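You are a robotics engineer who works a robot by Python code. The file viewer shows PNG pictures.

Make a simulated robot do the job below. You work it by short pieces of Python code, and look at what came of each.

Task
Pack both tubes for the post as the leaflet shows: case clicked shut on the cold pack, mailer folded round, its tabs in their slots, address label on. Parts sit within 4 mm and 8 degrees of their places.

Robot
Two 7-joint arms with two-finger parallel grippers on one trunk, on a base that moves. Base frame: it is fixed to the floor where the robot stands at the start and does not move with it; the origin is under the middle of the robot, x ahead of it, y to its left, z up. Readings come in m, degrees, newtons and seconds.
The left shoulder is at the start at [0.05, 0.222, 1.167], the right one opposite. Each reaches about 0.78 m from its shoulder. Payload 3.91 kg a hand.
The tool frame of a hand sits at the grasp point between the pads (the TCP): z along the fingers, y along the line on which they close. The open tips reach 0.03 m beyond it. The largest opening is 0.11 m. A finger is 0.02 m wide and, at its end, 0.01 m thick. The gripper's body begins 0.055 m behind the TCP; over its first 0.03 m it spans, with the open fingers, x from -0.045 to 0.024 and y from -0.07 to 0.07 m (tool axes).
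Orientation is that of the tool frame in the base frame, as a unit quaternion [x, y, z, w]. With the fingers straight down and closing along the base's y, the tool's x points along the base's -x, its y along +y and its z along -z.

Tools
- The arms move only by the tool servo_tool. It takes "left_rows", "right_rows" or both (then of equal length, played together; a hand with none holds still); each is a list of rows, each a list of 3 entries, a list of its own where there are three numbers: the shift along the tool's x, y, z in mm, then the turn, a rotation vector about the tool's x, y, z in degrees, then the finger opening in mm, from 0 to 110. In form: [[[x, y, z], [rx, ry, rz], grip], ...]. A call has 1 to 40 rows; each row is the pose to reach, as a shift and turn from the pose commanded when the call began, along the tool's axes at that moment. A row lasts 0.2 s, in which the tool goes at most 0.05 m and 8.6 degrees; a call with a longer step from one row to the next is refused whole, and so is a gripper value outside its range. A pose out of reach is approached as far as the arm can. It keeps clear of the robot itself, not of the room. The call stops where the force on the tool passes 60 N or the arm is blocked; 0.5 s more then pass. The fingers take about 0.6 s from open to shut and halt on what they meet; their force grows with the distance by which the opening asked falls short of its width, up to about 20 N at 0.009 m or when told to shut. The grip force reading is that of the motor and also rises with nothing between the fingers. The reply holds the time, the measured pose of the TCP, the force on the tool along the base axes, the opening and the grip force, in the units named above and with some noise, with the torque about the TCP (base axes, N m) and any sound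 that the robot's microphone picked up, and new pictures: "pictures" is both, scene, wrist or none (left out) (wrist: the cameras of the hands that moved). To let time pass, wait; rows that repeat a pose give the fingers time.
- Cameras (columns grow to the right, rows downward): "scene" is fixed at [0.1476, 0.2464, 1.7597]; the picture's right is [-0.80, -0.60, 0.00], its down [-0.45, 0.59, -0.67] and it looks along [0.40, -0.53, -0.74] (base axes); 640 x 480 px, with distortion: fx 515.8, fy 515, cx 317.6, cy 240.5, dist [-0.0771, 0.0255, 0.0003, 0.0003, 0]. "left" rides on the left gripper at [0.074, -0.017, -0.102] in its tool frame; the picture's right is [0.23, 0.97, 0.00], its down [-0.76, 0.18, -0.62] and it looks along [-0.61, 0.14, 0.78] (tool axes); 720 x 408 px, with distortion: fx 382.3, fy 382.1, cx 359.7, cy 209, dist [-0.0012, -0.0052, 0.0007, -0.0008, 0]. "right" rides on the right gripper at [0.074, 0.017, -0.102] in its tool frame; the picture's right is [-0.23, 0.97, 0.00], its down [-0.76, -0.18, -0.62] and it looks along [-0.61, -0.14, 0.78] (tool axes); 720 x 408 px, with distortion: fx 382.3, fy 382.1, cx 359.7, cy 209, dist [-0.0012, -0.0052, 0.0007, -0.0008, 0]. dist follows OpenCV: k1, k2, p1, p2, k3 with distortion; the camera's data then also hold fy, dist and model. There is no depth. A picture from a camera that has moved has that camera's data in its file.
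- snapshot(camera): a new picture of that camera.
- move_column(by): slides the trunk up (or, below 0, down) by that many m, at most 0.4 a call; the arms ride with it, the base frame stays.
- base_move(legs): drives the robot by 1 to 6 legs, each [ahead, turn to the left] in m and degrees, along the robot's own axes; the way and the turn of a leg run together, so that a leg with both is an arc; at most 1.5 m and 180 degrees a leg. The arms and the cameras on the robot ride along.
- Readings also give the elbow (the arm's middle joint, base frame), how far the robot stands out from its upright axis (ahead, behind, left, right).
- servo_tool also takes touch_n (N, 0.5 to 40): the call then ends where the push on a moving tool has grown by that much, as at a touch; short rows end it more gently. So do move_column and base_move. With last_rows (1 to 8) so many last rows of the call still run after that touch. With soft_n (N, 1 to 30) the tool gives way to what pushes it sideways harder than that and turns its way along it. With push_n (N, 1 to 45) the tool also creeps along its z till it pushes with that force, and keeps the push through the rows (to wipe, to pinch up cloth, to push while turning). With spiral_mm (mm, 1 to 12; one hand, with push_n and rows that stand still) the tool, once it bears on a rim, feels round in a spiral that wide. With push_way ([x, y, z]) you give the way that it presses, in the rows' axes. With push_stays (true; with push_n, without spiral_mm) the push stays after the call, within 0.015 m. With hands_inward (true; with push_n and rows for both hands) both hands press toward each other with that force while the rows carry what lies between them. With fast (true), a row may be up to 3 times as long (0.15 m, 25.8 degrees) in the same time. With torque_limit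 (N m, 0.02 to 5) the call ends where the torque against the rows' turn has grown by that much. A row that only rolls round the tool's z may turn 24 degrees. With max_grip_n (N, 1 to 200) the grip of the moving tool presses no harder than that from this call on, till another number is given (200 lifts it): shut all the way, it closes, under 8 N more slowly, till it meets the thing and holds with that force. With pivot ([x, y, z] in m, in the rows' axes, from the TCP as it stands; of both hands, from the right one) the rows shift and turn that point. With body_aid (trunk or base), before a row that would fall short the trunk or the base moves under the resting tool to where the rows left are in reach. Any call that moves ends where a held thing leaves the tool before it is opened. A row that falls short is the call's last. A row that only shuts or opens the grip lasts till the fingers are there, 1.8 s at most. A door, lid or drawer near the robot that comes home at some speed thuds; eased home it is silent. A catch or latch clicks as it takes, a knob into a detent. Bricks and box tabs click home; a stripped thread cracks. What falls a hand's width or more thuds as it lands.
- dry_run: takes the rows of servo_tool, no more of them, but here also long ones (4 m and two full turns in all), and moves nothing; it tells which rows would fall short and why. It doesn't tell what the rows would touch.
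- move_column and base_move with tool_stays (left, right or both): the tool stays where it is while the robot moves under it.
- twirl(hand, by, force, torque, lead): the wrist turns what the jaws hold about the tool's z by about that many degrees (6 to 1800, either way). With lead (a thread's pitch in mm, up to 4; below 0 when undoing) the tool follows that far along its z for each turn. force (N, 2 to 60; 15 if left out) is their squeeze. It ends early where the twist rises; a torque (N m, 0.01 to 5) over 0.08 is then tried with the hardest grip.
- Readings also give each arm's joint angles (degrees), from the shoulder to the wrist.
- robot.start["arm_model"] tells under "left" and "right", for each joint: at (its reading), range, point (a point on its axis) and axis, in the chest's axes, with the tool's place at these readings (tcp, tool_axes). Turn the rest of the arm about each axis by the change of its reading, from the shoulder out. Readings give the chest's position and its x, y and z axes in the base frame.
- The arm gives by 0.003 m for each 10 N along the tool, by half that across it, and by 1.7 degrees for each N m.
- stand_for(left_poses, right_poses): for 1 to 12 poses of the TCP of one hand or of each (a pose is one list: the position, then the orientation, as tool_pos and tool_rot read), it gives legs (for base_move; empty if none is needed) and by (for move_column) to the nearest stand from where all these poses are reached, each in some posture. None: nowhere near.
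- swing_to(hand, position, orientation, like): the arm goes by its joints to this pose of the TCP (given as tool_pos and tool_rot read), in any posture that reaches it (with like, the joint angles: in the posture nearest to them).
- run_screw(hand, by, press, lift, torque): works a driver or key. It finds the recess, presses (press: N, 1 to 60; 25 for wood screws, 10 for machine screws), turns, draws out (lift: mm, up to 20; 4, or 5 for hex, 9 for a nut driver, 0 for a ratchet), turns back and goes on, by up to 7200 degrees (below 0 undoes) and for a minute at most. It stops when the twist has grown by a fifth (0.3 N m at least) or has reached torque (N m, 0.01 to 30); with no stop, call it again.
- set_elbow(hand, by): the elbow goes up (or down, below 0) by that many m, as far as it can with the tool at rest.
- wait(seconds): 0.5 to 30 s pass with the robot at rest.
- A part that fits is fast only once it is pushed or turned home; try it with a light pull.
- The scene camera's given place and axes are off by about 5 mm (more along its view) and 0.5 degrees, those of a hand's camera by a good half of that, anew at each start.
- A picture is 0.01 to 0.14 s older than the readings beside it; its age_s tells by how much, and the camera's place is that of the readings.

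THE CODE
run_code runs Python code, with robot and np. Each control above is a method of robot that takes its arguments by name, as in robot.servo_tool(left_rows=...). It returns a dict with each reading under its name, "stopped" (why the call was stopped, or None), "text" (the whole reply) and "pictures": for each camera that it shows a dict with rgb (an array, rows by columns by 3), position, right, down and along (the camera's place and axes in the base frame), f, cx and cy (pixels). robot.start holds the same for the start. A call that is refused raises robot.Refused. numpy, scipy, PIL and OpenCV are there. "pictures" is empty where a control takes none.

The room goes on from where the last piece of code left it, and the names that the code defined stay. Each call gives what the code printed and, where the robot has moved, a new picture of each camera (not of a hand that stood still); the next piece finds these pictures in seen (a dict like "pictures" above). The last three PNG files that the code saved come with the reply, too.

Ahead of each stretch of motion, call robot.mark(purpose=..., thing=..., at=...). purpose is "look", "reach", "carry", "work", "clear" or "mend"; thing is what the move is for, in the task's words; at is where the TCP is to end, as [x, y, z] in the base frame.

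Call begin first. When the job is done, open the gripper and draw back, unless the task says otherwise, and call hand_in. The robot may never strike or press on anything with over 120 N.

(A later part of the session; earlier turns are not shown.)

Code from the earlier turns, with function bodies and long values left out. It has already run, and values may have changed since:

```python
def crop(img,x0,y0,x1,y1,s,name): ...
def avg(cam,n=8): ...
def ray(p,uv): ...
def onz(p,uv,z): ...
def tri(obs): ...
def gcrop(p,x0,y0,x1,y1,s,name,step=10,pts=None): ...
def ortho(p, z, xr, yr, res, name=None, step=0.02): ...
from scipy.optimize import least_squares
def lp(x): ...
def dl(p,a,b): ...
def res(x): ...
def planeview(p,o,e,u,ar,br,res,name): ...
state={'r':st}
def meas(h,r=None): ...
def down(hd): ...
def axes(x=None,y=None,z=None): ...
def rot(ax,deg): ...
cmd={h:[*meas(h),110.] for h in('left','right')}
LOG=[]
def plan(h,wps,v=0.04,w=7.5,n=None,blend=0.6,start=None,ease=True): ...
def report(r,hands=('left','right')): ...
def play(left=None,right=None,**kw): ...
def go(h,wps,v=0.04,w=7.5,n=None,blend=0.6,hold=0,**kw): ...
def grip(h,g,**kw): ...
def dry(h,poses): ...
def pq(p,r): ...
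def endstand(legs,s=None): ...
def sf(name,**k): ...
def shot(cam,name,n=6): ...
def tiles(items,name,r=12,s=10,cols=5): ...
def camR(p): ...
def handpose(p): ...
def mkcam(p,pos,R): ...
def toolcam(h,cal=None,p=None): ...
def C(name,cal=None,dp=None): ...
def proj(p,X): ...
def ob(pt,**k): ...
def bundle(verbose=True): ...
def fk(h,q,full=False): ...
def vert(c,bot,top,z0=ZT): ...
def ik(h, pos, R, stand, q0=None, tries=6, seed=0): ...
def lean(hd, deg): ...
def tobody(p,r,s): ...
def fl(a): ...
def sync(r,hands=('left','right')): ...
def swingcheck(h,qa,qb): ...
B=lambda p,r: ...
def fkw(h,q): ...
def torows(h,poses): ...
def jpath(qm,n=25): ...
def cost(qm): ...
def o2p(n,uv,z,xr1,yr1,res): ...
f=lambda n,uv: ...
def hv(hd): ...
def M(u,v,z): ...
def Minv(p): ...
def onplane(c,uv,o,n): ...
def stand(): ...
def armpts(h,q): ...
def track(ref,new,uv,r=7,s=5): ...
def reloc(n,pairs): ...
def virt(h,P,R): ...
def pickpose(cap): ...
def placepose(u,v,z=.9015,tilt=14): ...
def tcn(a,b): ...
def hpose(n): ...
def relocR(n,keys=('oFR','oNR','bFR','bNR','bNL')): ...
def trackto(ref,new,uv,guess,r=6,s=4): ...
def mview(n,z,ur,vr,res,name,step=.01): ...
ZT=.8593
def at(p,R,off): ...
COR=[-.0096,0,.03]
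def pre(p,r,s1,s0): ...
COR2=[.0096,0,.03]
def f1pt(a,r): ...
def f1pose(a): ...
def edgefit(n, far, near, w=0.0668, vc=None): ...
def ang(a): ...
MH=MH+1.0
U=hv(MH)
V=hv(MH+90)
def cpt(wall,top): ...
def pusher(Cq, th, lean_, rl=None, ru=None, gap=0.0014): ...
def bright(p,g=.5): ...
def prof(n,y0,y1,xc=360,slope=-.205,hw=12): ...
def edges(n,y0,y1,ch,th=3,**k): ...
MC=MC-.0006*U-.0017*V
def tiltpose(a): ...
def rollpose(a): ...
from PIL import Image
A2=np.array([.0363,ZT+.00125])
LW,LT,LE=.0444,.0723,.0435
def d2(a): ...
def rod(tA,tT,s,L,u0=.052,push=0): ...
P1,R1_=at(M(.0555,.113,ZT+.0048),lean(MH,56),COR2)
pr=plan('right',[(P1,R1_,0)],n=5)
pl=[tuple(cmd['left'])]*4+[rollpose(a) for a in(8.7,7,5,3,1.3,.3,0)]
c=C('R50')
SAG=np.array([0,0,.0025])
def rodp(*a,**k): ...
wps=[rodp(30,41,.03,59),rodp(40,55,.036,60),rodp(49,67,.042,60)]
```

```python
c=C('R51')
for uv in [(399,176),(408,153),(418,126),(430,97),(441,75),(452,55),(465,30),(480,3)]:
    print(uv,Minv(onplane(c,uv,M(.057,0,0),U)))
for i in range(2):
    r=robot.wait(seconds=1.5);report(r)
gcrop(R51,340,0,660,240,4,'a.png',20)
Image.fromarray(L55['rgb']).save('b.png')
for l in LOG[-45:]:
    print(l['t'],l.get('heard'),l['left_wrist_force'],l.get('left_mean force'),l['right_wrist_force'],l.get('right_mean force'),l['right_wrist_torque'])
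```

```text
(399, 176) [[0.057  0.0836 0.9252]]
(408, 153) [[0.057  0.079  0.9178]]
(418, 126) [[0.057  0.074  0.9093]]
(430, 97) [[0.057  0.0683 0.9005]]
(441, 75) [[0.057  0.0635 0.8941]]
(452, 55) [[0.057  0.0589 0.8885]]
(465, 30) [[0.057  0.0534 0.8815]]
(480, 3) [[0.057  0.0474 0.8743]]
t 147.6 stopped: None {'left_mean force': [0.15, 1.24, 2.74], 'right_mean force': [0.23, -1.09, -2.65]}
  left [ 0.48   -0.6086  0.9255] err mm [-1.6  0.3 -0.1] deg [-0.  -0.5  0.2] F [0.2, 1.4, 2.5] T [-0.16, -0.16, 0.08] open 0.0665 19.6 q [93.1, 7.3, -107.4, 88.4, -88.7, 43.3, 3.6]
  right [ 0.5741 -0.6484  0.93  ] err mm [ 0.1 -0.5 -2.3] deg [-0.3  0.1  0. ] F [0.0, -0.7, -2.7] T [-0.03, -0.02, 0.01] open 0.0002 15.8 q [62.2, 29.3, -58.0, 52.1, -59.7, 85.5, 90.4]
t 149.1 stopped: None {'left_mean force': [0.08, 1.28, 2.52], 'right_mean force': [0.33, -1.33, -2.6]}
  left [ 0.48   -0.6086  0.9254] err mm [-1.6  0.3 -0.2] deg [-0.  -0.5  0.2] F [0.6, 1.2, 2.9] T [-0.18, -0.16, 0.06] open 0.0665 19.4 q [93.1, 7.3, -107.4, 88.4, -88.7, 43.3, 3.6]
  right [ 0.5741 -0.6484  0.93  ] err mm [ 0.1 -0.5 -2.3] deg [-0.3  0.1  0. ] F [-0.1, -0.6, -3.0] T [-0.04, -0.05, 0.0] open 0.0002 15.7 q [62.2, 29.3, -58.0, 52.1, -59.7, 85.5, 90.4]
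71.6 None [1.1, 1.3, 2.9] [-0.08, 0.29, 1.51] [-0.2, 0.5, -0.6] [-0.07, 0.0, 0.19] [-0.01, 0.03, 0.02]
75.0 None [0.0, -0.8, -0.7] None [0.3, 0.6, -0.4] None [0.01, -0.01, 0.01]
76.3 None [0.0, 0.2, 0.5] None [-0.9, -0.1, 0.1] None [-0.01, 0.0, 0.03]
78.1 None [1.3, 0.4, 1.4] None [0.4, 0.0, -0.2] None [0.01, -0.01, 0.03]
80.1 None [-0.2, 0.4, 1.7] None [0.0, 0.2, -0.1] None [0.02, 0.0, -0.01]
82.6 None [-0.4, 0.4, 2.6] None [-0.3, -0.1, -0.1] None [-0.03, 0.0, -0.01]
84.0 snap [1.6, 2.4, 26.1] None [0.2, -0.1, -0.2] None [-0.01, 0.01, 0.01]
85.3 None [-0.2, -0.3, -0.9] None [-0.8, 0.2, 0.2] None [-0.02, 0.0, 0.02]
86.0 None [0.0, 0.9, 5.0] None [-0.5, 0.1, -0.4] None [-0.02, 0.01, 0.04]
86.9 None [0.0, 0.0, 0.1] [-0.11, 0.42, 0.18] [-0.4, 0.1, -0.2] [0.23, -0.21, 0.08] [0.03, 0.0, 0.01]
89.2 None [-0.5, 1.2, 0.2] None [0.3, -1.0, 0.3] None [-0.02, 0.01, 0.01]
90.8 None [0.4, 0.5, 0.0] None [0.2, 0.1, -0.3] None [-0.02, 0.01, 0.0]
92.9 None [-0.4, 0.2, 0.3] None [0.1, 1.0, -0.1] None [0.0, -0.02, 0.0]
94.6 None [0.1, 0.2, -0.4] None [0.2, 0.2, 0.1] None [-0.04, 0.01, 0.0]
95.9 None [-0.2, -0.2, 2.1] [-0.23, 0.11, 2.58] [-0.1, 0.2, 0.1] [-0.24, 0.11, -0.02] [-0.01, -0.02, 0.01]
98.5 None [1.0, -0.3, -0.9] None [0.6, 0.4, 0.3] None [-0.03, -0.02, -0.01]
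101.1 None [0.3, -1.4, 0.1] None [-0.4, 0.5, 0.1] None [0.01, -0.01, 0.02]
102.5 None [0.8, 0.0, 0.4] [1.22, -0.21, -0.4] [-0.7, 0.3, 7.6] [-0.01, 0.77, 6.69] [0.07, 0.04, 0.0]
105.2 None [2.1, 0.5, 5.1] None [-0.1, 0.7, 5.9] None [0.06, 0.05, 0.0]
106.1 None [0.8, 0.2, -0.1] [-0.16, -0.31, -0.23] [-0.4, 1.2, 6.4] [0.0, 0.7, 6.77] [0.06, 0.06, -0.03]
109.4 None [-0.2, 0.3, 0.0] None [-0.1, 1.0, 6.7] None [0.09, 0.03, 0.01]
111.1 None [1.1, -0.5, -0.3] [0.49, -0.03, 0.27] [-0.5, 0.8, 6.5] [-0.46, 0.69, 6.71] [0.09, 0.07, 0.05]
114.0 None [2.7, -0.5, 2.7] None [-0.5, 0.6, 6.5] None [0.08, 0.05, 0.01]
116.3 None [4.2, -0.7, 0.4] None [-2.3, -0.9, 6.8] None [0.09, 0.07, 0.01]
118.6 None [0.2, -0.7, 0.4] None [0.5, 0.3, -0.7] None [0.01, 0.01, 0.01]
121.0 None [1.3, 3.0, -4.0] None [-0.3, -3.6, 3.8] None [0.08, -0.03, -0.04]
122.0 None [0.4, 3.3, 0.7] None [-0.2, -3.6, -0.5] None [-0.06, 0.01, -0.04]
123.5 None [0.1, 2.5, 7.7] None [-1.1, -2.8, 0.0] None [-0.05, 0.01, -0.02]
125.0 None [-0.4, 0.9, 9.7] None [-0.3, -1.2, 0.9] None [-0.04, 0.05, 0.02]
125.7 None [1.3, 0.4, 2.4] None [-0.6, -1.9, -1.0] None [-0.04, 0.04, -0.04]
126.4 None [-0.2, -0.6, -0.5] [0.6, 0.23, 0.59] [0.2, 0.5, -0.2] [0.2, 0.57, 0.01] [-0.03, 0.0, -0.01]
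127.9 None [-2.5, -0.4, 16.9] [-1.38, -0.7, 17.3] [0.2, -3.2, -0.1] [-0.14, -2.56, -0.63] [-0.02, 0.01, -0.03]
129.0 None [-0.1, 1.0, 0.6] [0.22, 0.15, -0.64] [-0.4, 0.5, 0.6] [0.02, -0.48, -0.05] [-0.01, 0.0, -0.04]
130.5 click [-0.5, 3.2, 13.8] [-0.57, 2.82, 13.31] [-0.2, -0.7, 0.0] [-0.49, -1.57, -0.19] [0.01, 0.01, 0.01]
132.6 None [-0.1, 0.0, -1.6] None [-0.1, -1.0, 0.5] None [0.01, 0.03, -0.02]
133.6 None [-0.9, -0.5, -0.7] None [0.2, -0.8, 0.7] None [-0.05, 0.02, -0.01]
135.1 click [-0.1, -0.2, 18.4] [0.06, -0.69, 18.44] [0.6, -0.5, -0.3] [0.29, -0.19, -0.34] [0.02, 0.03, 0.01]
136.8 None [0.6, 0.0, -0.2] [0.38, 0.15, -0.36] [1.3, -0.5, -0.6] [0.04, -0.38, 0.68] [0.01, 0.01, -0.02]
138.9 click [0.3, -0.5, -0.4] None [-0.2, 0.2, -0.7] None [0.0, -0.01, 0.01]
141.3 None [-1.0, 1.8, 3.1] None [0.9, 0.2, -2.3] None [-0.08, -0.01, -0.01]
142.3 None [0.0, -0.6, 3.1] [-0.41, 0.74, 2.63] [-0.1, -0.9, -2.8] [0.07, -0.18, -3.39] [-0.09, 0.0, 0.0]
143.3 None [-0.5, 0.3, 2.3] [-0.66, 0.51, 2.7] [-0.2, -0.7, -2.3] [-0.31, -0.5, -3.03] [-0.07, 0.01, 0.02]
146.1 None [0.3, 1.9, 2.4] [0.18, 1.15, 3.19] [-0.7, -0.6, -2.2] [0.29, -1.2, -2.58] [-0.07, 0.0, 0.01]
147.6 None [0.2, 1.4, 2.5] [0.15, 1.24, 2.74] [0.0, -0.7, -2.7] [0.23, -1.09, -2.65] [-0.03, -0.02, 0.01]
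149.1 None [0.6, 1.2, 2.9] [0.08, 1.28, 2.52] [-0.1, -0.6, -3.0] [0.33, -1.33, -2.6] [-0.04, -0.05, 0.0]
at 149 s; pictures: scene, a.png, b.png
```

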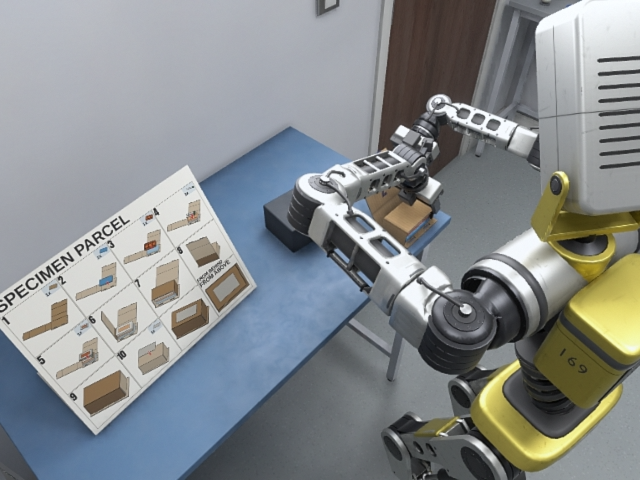

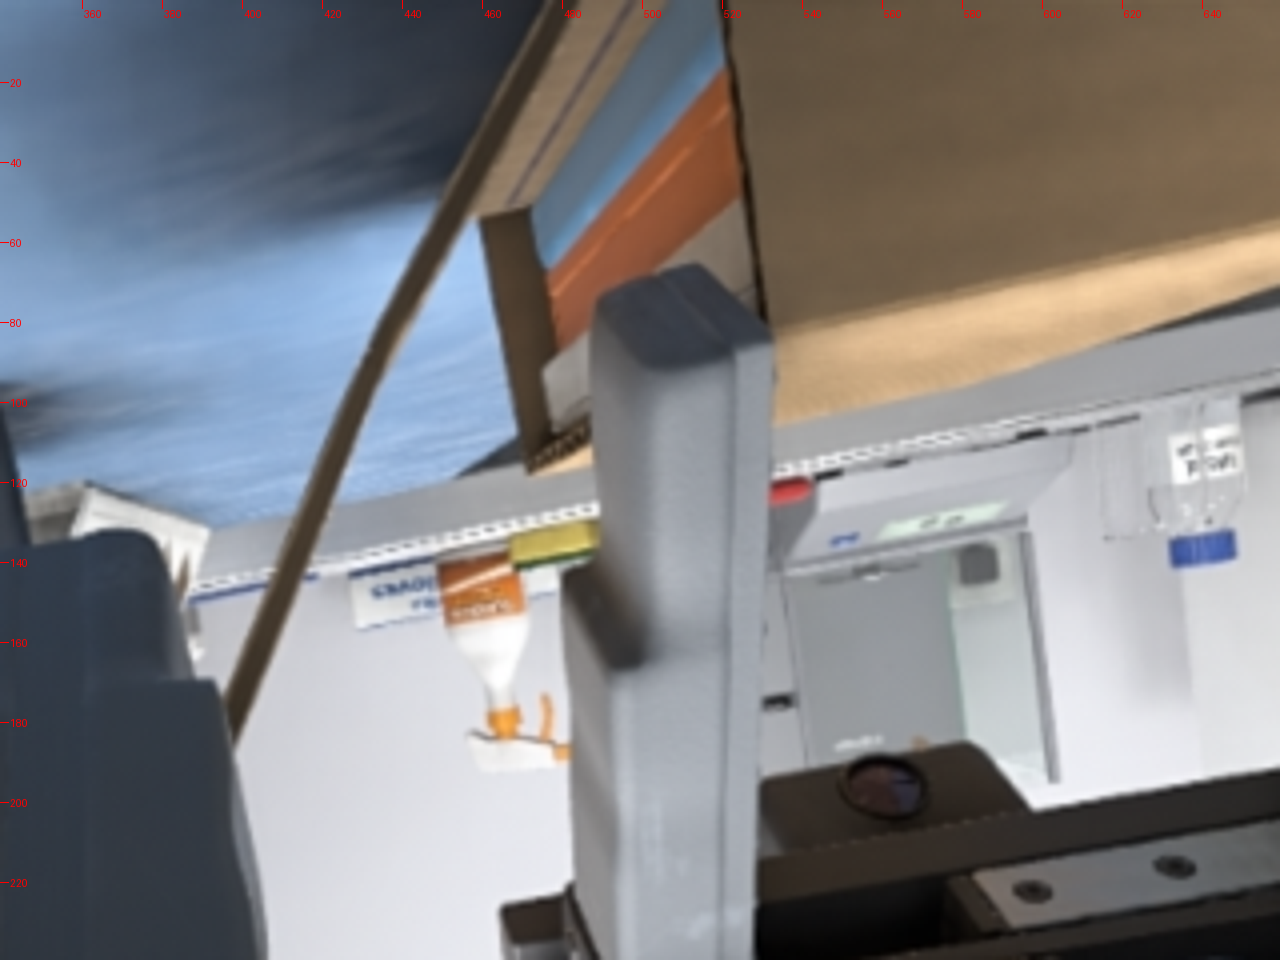

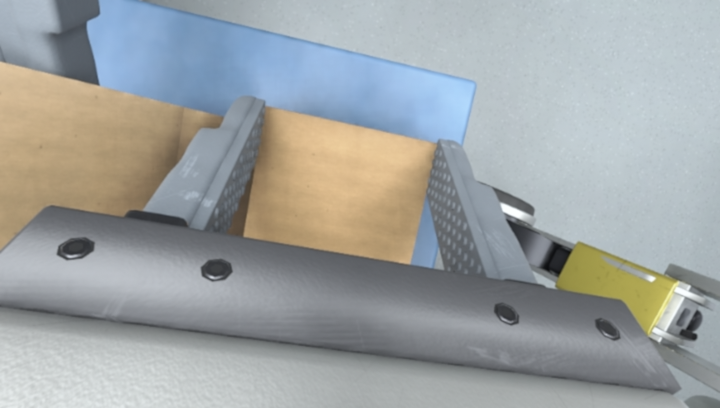

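```python
wps=[rodp(42,52,.039,60),rodp(34,38,.034,60)]
robot.mark(purpose='work',thing='mailer, long flap',at=fl(wps[-1][0]))
print(ik('right',*wps[-1][:2],stand(),q0=state['r']['right_joint angles']))
r=go('right',wps,v=.008,hold=3)
shot('right','R52');shot('left','L56')
print(Minv(meas('right')[0]+meas('right')[1].apply([0,0,.018])))
Image.fromarray(L56['rgb']).save('b.png')
```

```text
(np.float64(0.0), array([ 64.,  23., -59.,  38., -60.,  87.,  83.]))
t 150.9 stopped: None {'left_mean force': [0.58, 0.26, 1.98], 'right_mean force': [0.26, 0.23, -0.27], "right joints allow a turn about the tool's z of": [90.0, -250.0]}
  right [ 0.5915 -0.651   0.902 ] err mm [ 0.5 -1.3 -1.3] deg [-0.3  0.1  0.2] F [0.4, 0.2, 0.0] T [0.01, 0.01, 0.06] open 0.0002 16.1 q [63.6, 22.7, -59.0, 38.1, -60.6, 87.7, 82.8]
R52 cam in tool [ 0.072   0.0193 -0.1034] [-0.6065 -0.1432  0.782 ]
L56 cam in tool [ 0.0744 -0.0167 -0.1028] [-0.6064  0.1431  0.7821]
[0.0533 0.1161 0.8929]
at 151 s; pictures: scene, right, b.png
```

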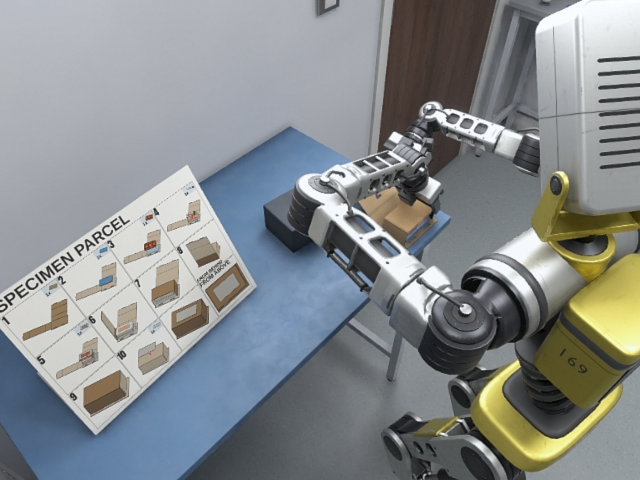

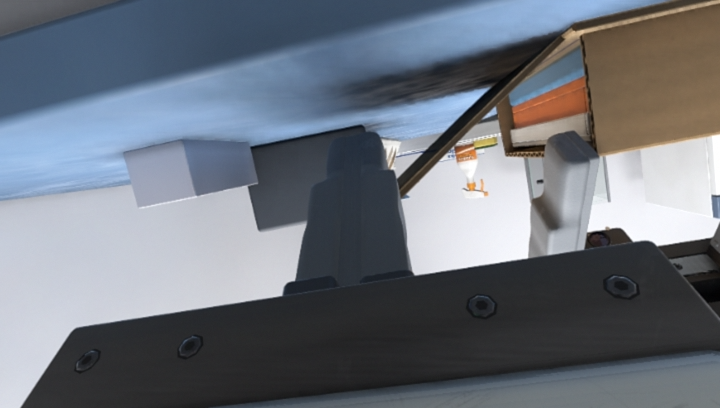

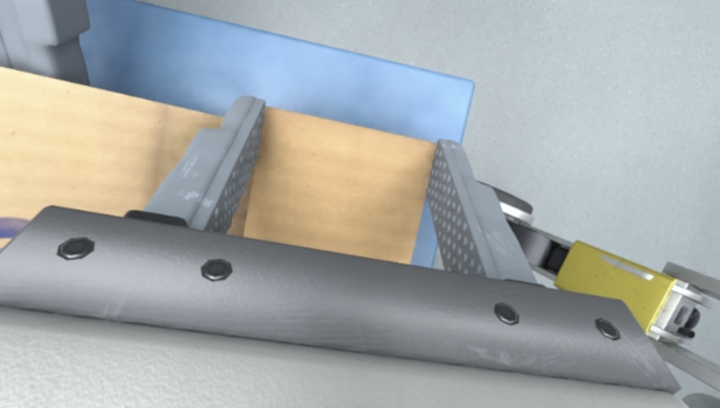

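```python
c=C('R52')
for uv in [(403,184),(450,139),(500,88),(560,40)]:
    print(uv,Minv(onplane(c,uv,M(.057,0,0),U)))
UH,VH=-.036,-.019
wps=[(None,None,82)]
p0=[(cmd['left'][0],cmd['left'][1],82)]
wps=[(*at(M(.034,.0025,.918),lean(MH,-35),COR),82),(*at(M(-.005,-.01,.921),lean(MH,-47),COR),10),(*at(M(UH,VH,.916),lean(MH,-55),COR),0),(*at(M(UH,VH,.9055),lean(MH,-55),COR),0,2.5),(*at(M(UH,VH,.8945),lean(MH,-55),COR),0,5)]
pl=p0+plan('left',wps,v=.018,start=p0[0])
for p in pl: print(Minv(p[0]+p[1].apply(COR)),round(p[2]))
robot.mark(purpose='reach',thing='mailer, to hold it down',at=fl(pl[-1][0]))
r=play(left=pl)
shot('right','R53');shot('left','L57');shot('scene','S23')
Image.fromarray(R53['rgb']).save('b.png')
q=state['r']['right_joint angles']
for a in [(37,40,.05,55),(42,49,.056,56),(50,59,.062,58),(60,70,.066,60),(75,85,.068,60),(90,100,.068,60)]:
    P,R,_=rodp(*a);e,q=ik('right',P,R,stand(),q0=q);print(a,Minv(P+R.apply([0,0,.018])),e,q)
```

```text
(403, 184) [[0.057  0.0997 0.901 ]]
(450, 139) [[0.057  0.0809 0.8886]]
(500, 88) [[0.057  0.0619 0.8751]]
(560, 40) [[0.057 0.041 0.864]]
[0.0451 0.0025 0.8948] 82
[0.0417 0.0024 0.9016] 82
[0.0327 0.0015 0.914 ] 82
[ 0.02   -0.002   0.9187] 56
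[ 0.0054 -0.0067  0.9199] 29
[-0.0093 -0.0112  0.9198] 9
[-0.0238 -0.0155  0.9177] 4
[-0.0335 -0.0183  0.914 ] 0
[-0.0359 -0.019   0.9079] 0
[-0.036  -0.019   0.9031] 0
[-0.036  -0.019   0.8994] 0
[-0.036  -0.019   0.8959] 0
[-0.036  -0.019   0.8945] 0
t 153.9 stopped: None {"left joints allow a turn about the tool's z of": [240.0, -210.0]}
  left [ 0.4677 -0.5142  0.9293] err mm [-2.5 -0.7  9.7] deg [-1.3 -0.2 -0.5] F [-0.7, 0.7, 18.5] T [-0.38, 0.07, 0.03] open 0.0001 15.7 q [83.6, 36.9, -108.1, 114.0, -111.2, 16.1, 7.6]
R53 cam in tool [ 0.0753  0.0178 -0.1032] [-0.6078 -0.1448  0.7808]
L57 cam in tool [ 0.0737 -0.0173 -0.1028] [-0.6034  0.1394  0.7852]
(37, 40, 0.05, 55) [0.052  0.1261 0.9065] 0.0 [ 66.  22. -57.  39. -67.  88.  87.]
(42, 49, 0.056, 56) [0.052  0.1223 0.9203] 0.0 [ 66.  23. -56.  43. -66.  88.  89.]
(50, 59, 0.062, 58) [0.052  0.1133 0.9369] 0.0 [ 65.  26. -55.  48. -64.  88.  92.]
(60, 70, 0.066, 60) [0.052  0.0978 0.9522] 0.0 [ 63.  30. -54.  56. -61.  87.  96.]
(75, 85, 0.068, 60) [0.052  0.0701 0.9675] 0.0 [ 60.  36. -52.  68. -60.  85. 101.]
(90, 100, 0.068, 60) [0.052  0.0383 0.9778] 0.0 [ 56.  42. -50.  79. -59.  83. 105.]
at 154 s; pictures: scene, left, b.png
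```

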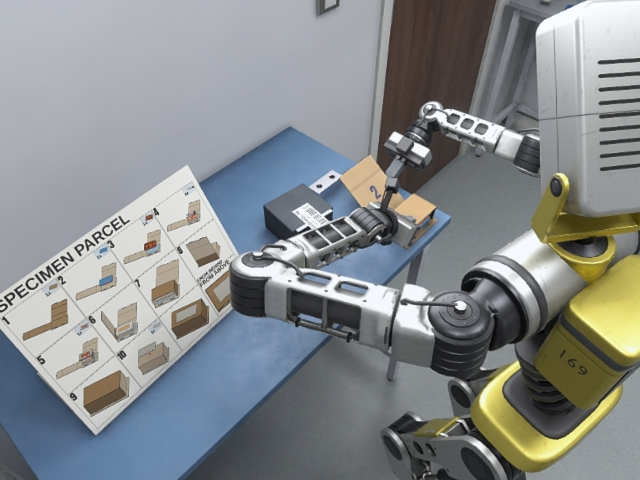

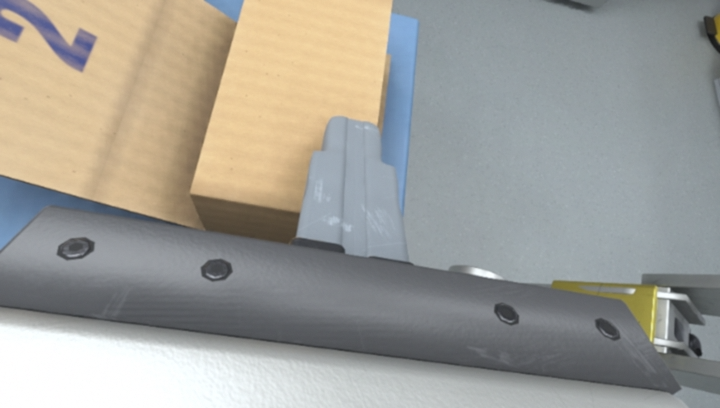

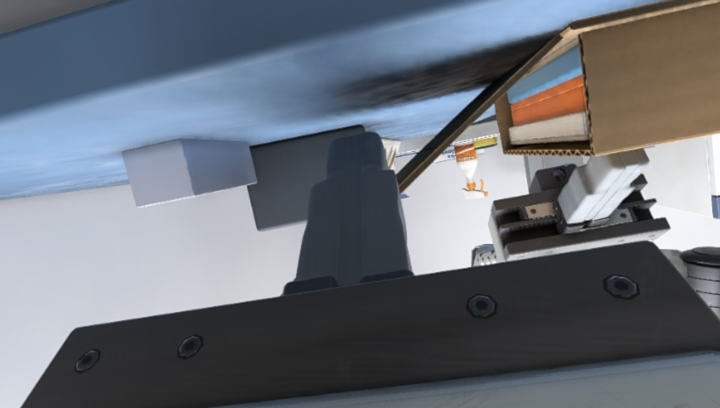

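```python
c=C('L57')
for uv in [(191,191),(218,95),(244,2),(392,2),(381,110),(295,212)]:
    print(uv,Minv(onz(c,uv,.9035)))
c=C('R53')
for uv,u in [((591,156),.0585),((580,33),.0585),((503,153),-.0585),((494,101),-.0585)]:
    print(uv,Minv(onplane(c,uv,M(u,0,0),U)))
mview('L57',.9035,(-.08,.08),(-.06,.06),.00015,'a.png')
P,R=meas('left');print(Minv(P+R.apply(COR)))
```

```text
(191, 191) [[-0.058   0.0344  0.9035]]
(218, 95) [[-0.0154  0.0343  0.9035]]
(244, 2) [[0.0344 0.0343 0.9035]]
(392, 2) [[ 0.0562 -0.0331  0.9035]]
(381, 110) [[-0.006  -0.034   0.9035]]
(295, 212) [[-0.0593 -0.0049  0.9035]]
(591, 156) [[0.0585 0.0351 0.9035]]
(580, 33) [[0.0585 0.034  0.8639]]
(503, 153) [[-0.0585  0.034   0.9032]]
(494, 101) [[-0.0585  0.0348  0.8703]]
[-0.0345 -0.0214  0.9047]
at 154 s; pictures: a.png
```

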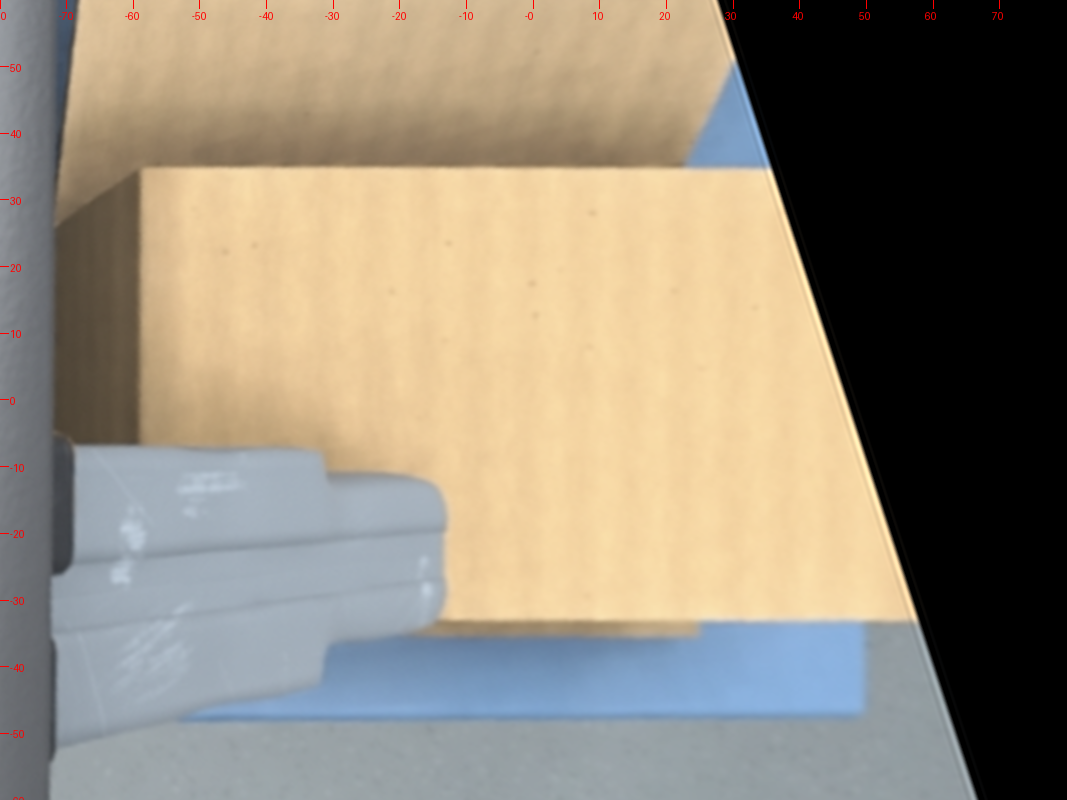

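```python
MC=np.array(MC,float);MC[:2]+=(.0007*V)[:2]
wps=[rodp(*a) for a in [(37,38.5,.05,55),(42,49,.058,56),(50,59,.064,58),(60,70,.066,60),(75,85,.066,60),(90,101,.066,60),(90,111,.065,60),(90,121,.063,60),(90,130,.061,60)]]
robot.mark(purpose='work',thing='mailer, long flap',at=fl(wps[-1][0]))
r=go('right',wps,v=.011,hold=2)
shot('right','R54');shot('left','L58');shot('scene','S24')
Image.fromarray(L58['rgb']).save('b.png')
print(Minv(meas('right')[0]+meas('right')[1].apply([0,0,.018])))
```

```text
t 157.8 stopped: None {'left_mean force': [-0.27, -0.49, 18.94], 'right_mean force': [1.33, -2.12, 3.55], "right joints allow a turn about the tool's z of": [70.0, -280.0]}
  right [ 0.4874 -0.64    0.9781] err mm [ 0.3 -1.4  2. ] deg [ 0.2 -0.2 -0. ] F [0.9, -2.1, 2.7] T [0.01, 0.0, -0.04] open 0.0002 15.6 q [55.4, 48.5, -54.7, 86.4, -55.0, 78.0, 104.1]
R54 cam in tool [ 0.0726  0.0186 -0.1033] [-0.6052 -0.1413  0.7834]
L58 cam in tool [ 0.0741 -0.0176 -0.1017] [-0.6073  0.1439  0.7815]
[0.0533 0.0109 0.9692]
at 158 s; pictures: scene, right, b.png
```

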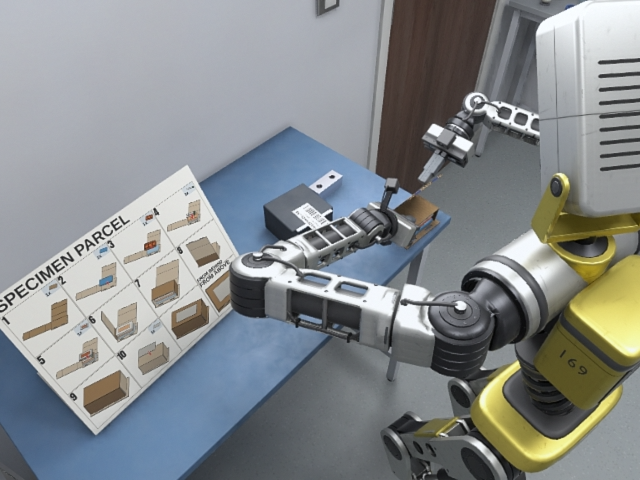

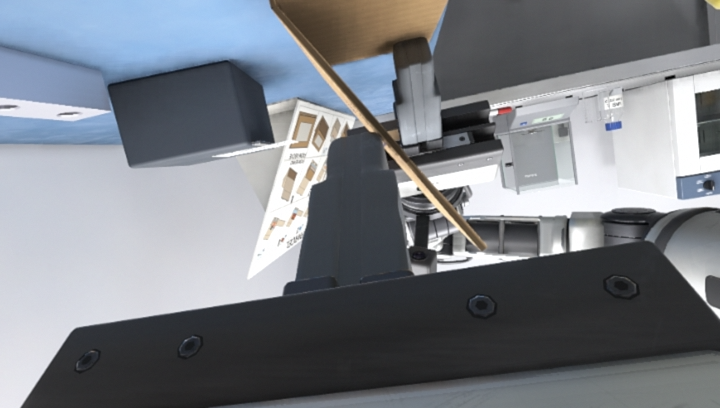

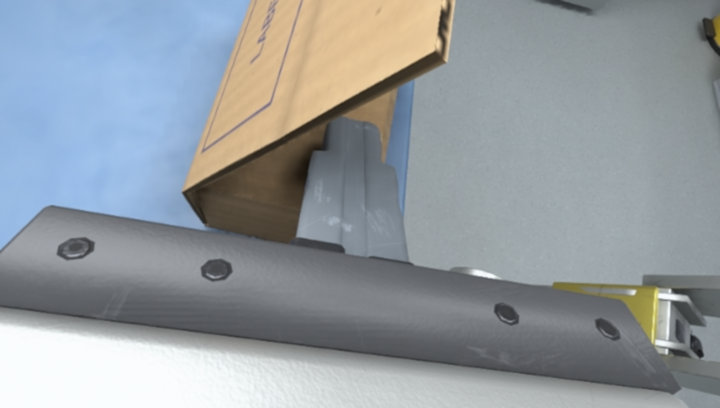

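```python
c=C('R54')
pp=[Minv(onplane(c,uv,M(.058,0,0),U))[0] for uv in [(274,7),(325,72),(372,126),(430,192),(483,249)]]
print(np.array(pp));print([np.degrees(np.arctan2(b[2]-a[2],b[1]-a[1])) for a,b in zip(pp,pp[1:])])
c=C('L58')
pp=[Minv(onplane(c,uv,M(-.058,0,0),U))[0] for uv in [(203,221),(185,191),(327,118),(441,58)]]
print(np.array(pp));print([np.degrees(np.arctan2(b[2]-a[2],b[1]-a[1])) for a,b in zip(pp,pp[1:])])
gcrop(L58,160,0,480,250,4,'a.png',20)
gcrop(R54,240,0,560,270,4,'b.png',20)
```

```text
[[ 0.058   0.0273  0.9084]
 [ 0.058   0.0143  0.9332]
 [ 0.058   0.0017  0.9545]
 [ 0.058  -0.0143  0.9812]
 [ 0.058  -0.0293  1.0048]]
[np.float64(117.64914170847253), np.float64(120.62145748713957), np.float64(120.92682426896887), np.float64(122.54169525910017)]
[[-0.058   0.0376  0.8592]
 [-0.058   0.0359  0.9028]
 [-0.058  -0.0103  0.974 ]
 [-0.058  -0.0264  0.9992]]
[np.float64(92.25509393826906), np.float64(122.99828022831854), np.float64(122.44881415428378)]
at 158 s; pictures: a.png, b.png
```

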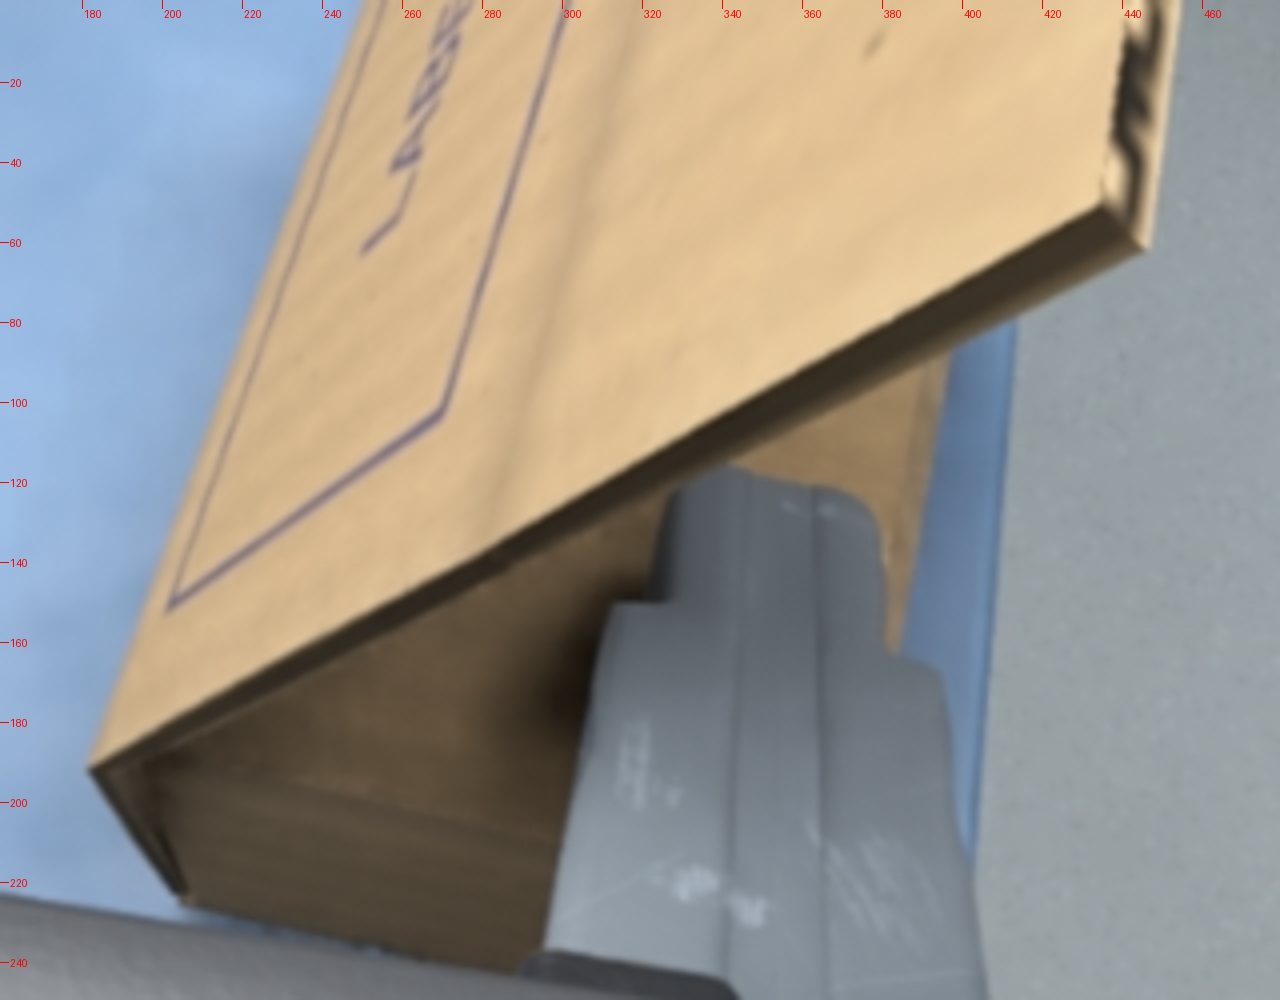

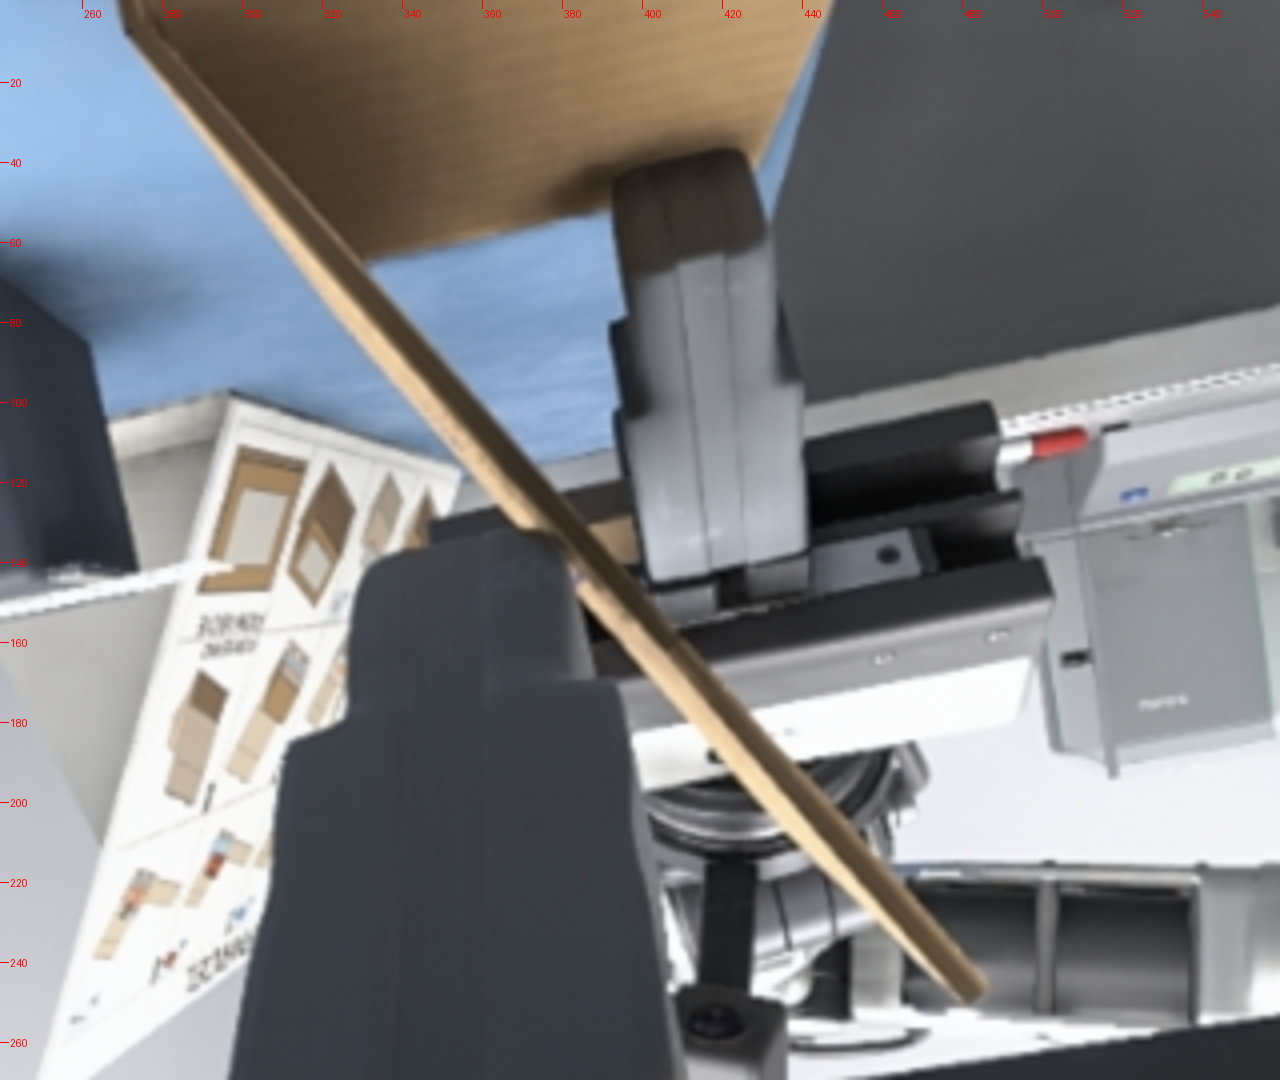

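```python
def f2(u,k,s,side,tA,tT,tE):
    # point of flap 2: panel k (0 wall,1 top,2 end), s along it, side +1 outer
    p=A2.copy();ts=[tA,tT,tE];Ls=[LW,LT,LE]
    for i in range(k):p=p+Ls[i]*d2(ts[i])
    p=p+s*d2(ts[k])+side*.00125*d2(ts[k]-90);return np.array([u,*p])
def Mx(x,p): 
    p=np.array(p);a=MH+x[2];return M(x[0],x[1],0)+p[0]*hv(a)+p[1]*hv(a+90)+[0,0,p[2]]
def ldist(c,P,Q,uv):
    a,b=proj(c,[P,Q]);t=(b-a)/np.linalg.norm(b-a);d=np.array(uv)-a;return t[0]*d[1]-t[1]*d[0]
def res(x):
    t=(x[3],x[4],x[4]);ul,ur=-x[5],x[5];cl,cr=C('L58'),C('R54')
    F=lambda *a:Mx(x,f2(*a,*t))
    o=[proj(cl,[F(ul,0,LW,1),F(ul,2,LE,1),F(ul,2,LE,-1),F(ul,0,0,1)])-[(182,191),(435,51),(446,62),(204,224)],
       proj(cr,[F(ur,0,LW,1),F(ur,2,LE,1),F(ur,2,LE,-1)])-[(271,8),(482,250),(487,246)]]
    return np.r_[np.concatenate(o).ravel(),ldist(cl,F(ul,0,LW,1),F(ur,0,LW,1),(249,0)),ldist(cl,F(ul,2,LE,-1),F(0,2,LE,-1),(455,0)),(x[3]-90)/2]
s=least_squares(res,[0,0,0,90,122,.058],x_scale=[.001,.001,1,1,1,.001]);print(s.x,s.fun.round(1))
```

```text
[ -0.0045  -0.0042  -3.1033  91.14   120.4314   0.0572] [ 1.6  2.2  0.5  0.3  0.2 -0.8  0.3 -0.3 -1.2 -6.2 -2.  -3.9 -1.8 -4.2
 -2.4  1.6  0.6]
at 158 s; pictures: none, as the robot has not moved
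```

```python
def setframe(du,dv,da):
    global MC,MH,U,V
    MC=M(du,dv,0)[:2].copy();MH=MH+da;U=hv(MH);V=hv(MH+90)
MH_old=MH;U_old=U.copy()
setframe(-.003,-.0042,-3.0)
def rodq(*a,**k): P,R=rod(*a,**k);return P,R,0
pr=plan('right',[rodq(90,129,.060,60,u0=.044,push=.0035)],n=4)
pr+=[pr[-1]]*4
pr+=plan('right',[rodq(90,t,s,L,u0=.043,push=p) for t,s,L,p in[(138,.0585,59,.0035),(148,.057,58,.0035),(158,.056,57,.003),(168,.055,56,.003),(180,.054,55,.004)]],n=10,start=pr[-1])
P0,R0_,_=cmd['left']
pl=[tuple(cmd['left'])]*4+plan('left',[(P0+[0,0,.0125],None,0,3),(P0+[0,0,.014]-.05*U_old,None,0)],n=6)
pl+=plan('left',[(*at(M(-.09,-.016,.925),lean(MH,-42),COR),80),(*at(M(-.082,-.015,.94),lean(MH,-30),COR),110)],n=8,start=pl[-1])
for a,b in zip(pl,pr): print(Minv(a[0]+a[1].apply(COR)),round(a[2]),Minv(b[0]+b[1].apply(COR2)))
robot.mark(purpose='work',thing='mailer, top of the long flap',at=fl(pr[-1][0]))
r=play(left=pl,right=pr)
shot('right','R55');shot('left','L59');shot('scene','S25')
```

```text
[-0.0321 -0.0172  0.8945] 0 [0.047  0.016  0.9519]
[-0.0321 -0.0172  0.8945] 0 [0.0434 0.0134 0.9499]
[-0.0321 -0.0172  0.8945] 0 [0.0398 0.0108 0.9479]
[-0.0321 -0.0172  0.8945] 0 [0.0384 0.0098 0.9471]
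[-0.0327 -0.0172  0.897 ] 0 [0.0384 0.0098 0.9471]
[-0.0356 -0.0174  0.9022] 0 [0.0384 0.0098 0.9471]
[-0.0438 -0.0178  0.9057] 0 [0.0384 0.0098 0.9471]
[-0.0578 -0.0186  0.9074] 0 [0.0384 0.0098 0.9471]
[-0.075  -0.0194  0.9083] 0 [0.0383 0.0082 0.945 ]
[-0.0821 -0.0198  0.9085] 0 [0.0382 0.0047 0.9401]
[-0.083  -0.0194  0.9105] 10 [0.0381 0.0014 0.9352]
[-0.0851 -0.0183  0.915 ] 32 [ 0.0381 -0.0017  0.93  ]
[-0.0868 -0.0174  0.9195] 54 [ 0.0382 -0.0045  0.9248]
[-0.0876 -0.0166  0.9241] 77 [ 0.0383 -0.0074  0.9195]
[-0.087  -0.0159  0.9287] 88 [ 0.0385 -0.0103  0.9143]
[-0.0852 -0.0155  0.9334] 97 [ 0.0386 -0.0133  0.9092]
[-0.0829 -0.0151  0.9381] 106 [ 0.0386 -0.0164  0.9042]
[-0.082 -0.015  0.94 ] 110 [ 0.0387 -0.0177  0.9022]
t 161.7 stopped: None {"left joints allow a turn about the tool's z of": [170.0, -230.0], "right joints allow a turn about the tool's z of": [70.0, -280.0]}
  left [ 0.477  -0.4772  0.9695] err mm [-2.2 -0.2 -1.3] deg [ 0.2  0.1 -0. ] F [0.0, 0.2, -0.6] T [-0.01, 0.01, 0.03] open 0.11 0.0 q [106.7, 31.0, -114.5, 114.2, -81.0, 40.3, -3.0]
  right [ 0.453  -0.6215  0.9323] err mm [-0.5 -0.4  5. ] deg [ 0.8 -0.7 -0.2] F [-1.0, 0.0, 15.0] T [0.24, -0.01, -0.04] open 0.0002 15.9 q [48.2, 54.4, -57.1, 98.2, -60.5, 67.2, 106.3]
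R55 cam in tool [ 0.0752  0.0181 -0.1036] [-0.6077 -0.1423  0.7814]
L59 cam in tool [ 0.0734 -0.0154 -0.1022] [-0.6062  0.1422  0.7825]
at 162 s; pictures: scene, right, left
```

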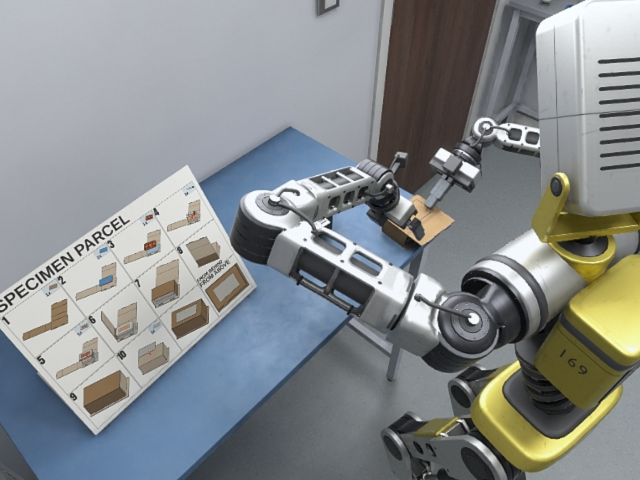

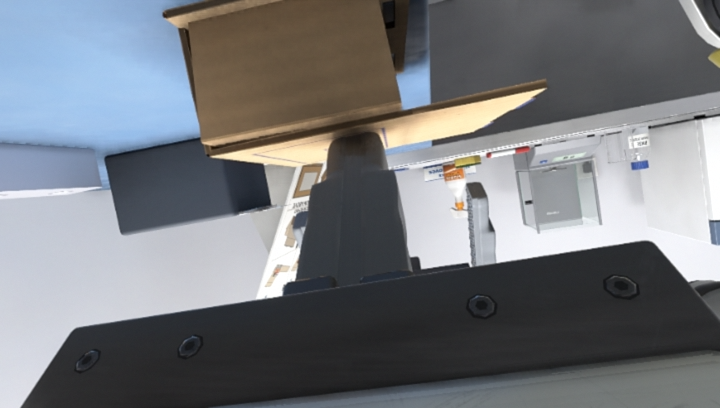

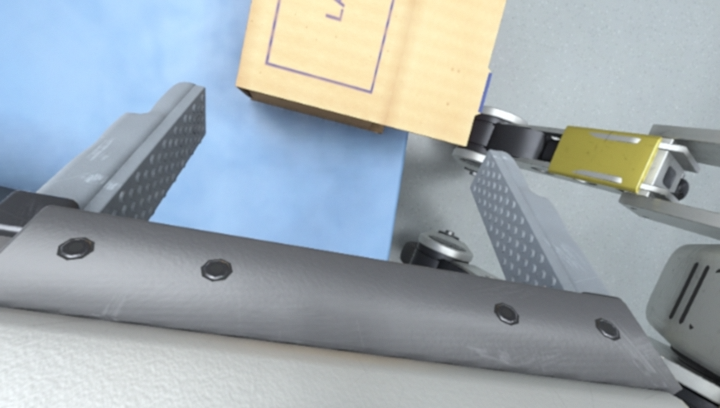

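```python
gcrop(bright(R55) if False else R55,150,0,560,180,3.4,'a.png',20)
gcrop(L59,220,0,520,170,4.5,'b.png',20)
mview('L59',.906,(-.08,.03),(-.10,.06),.00016,'c.png')
```

```text
at 162 s; pictures: a.png, b.png, c.png
```

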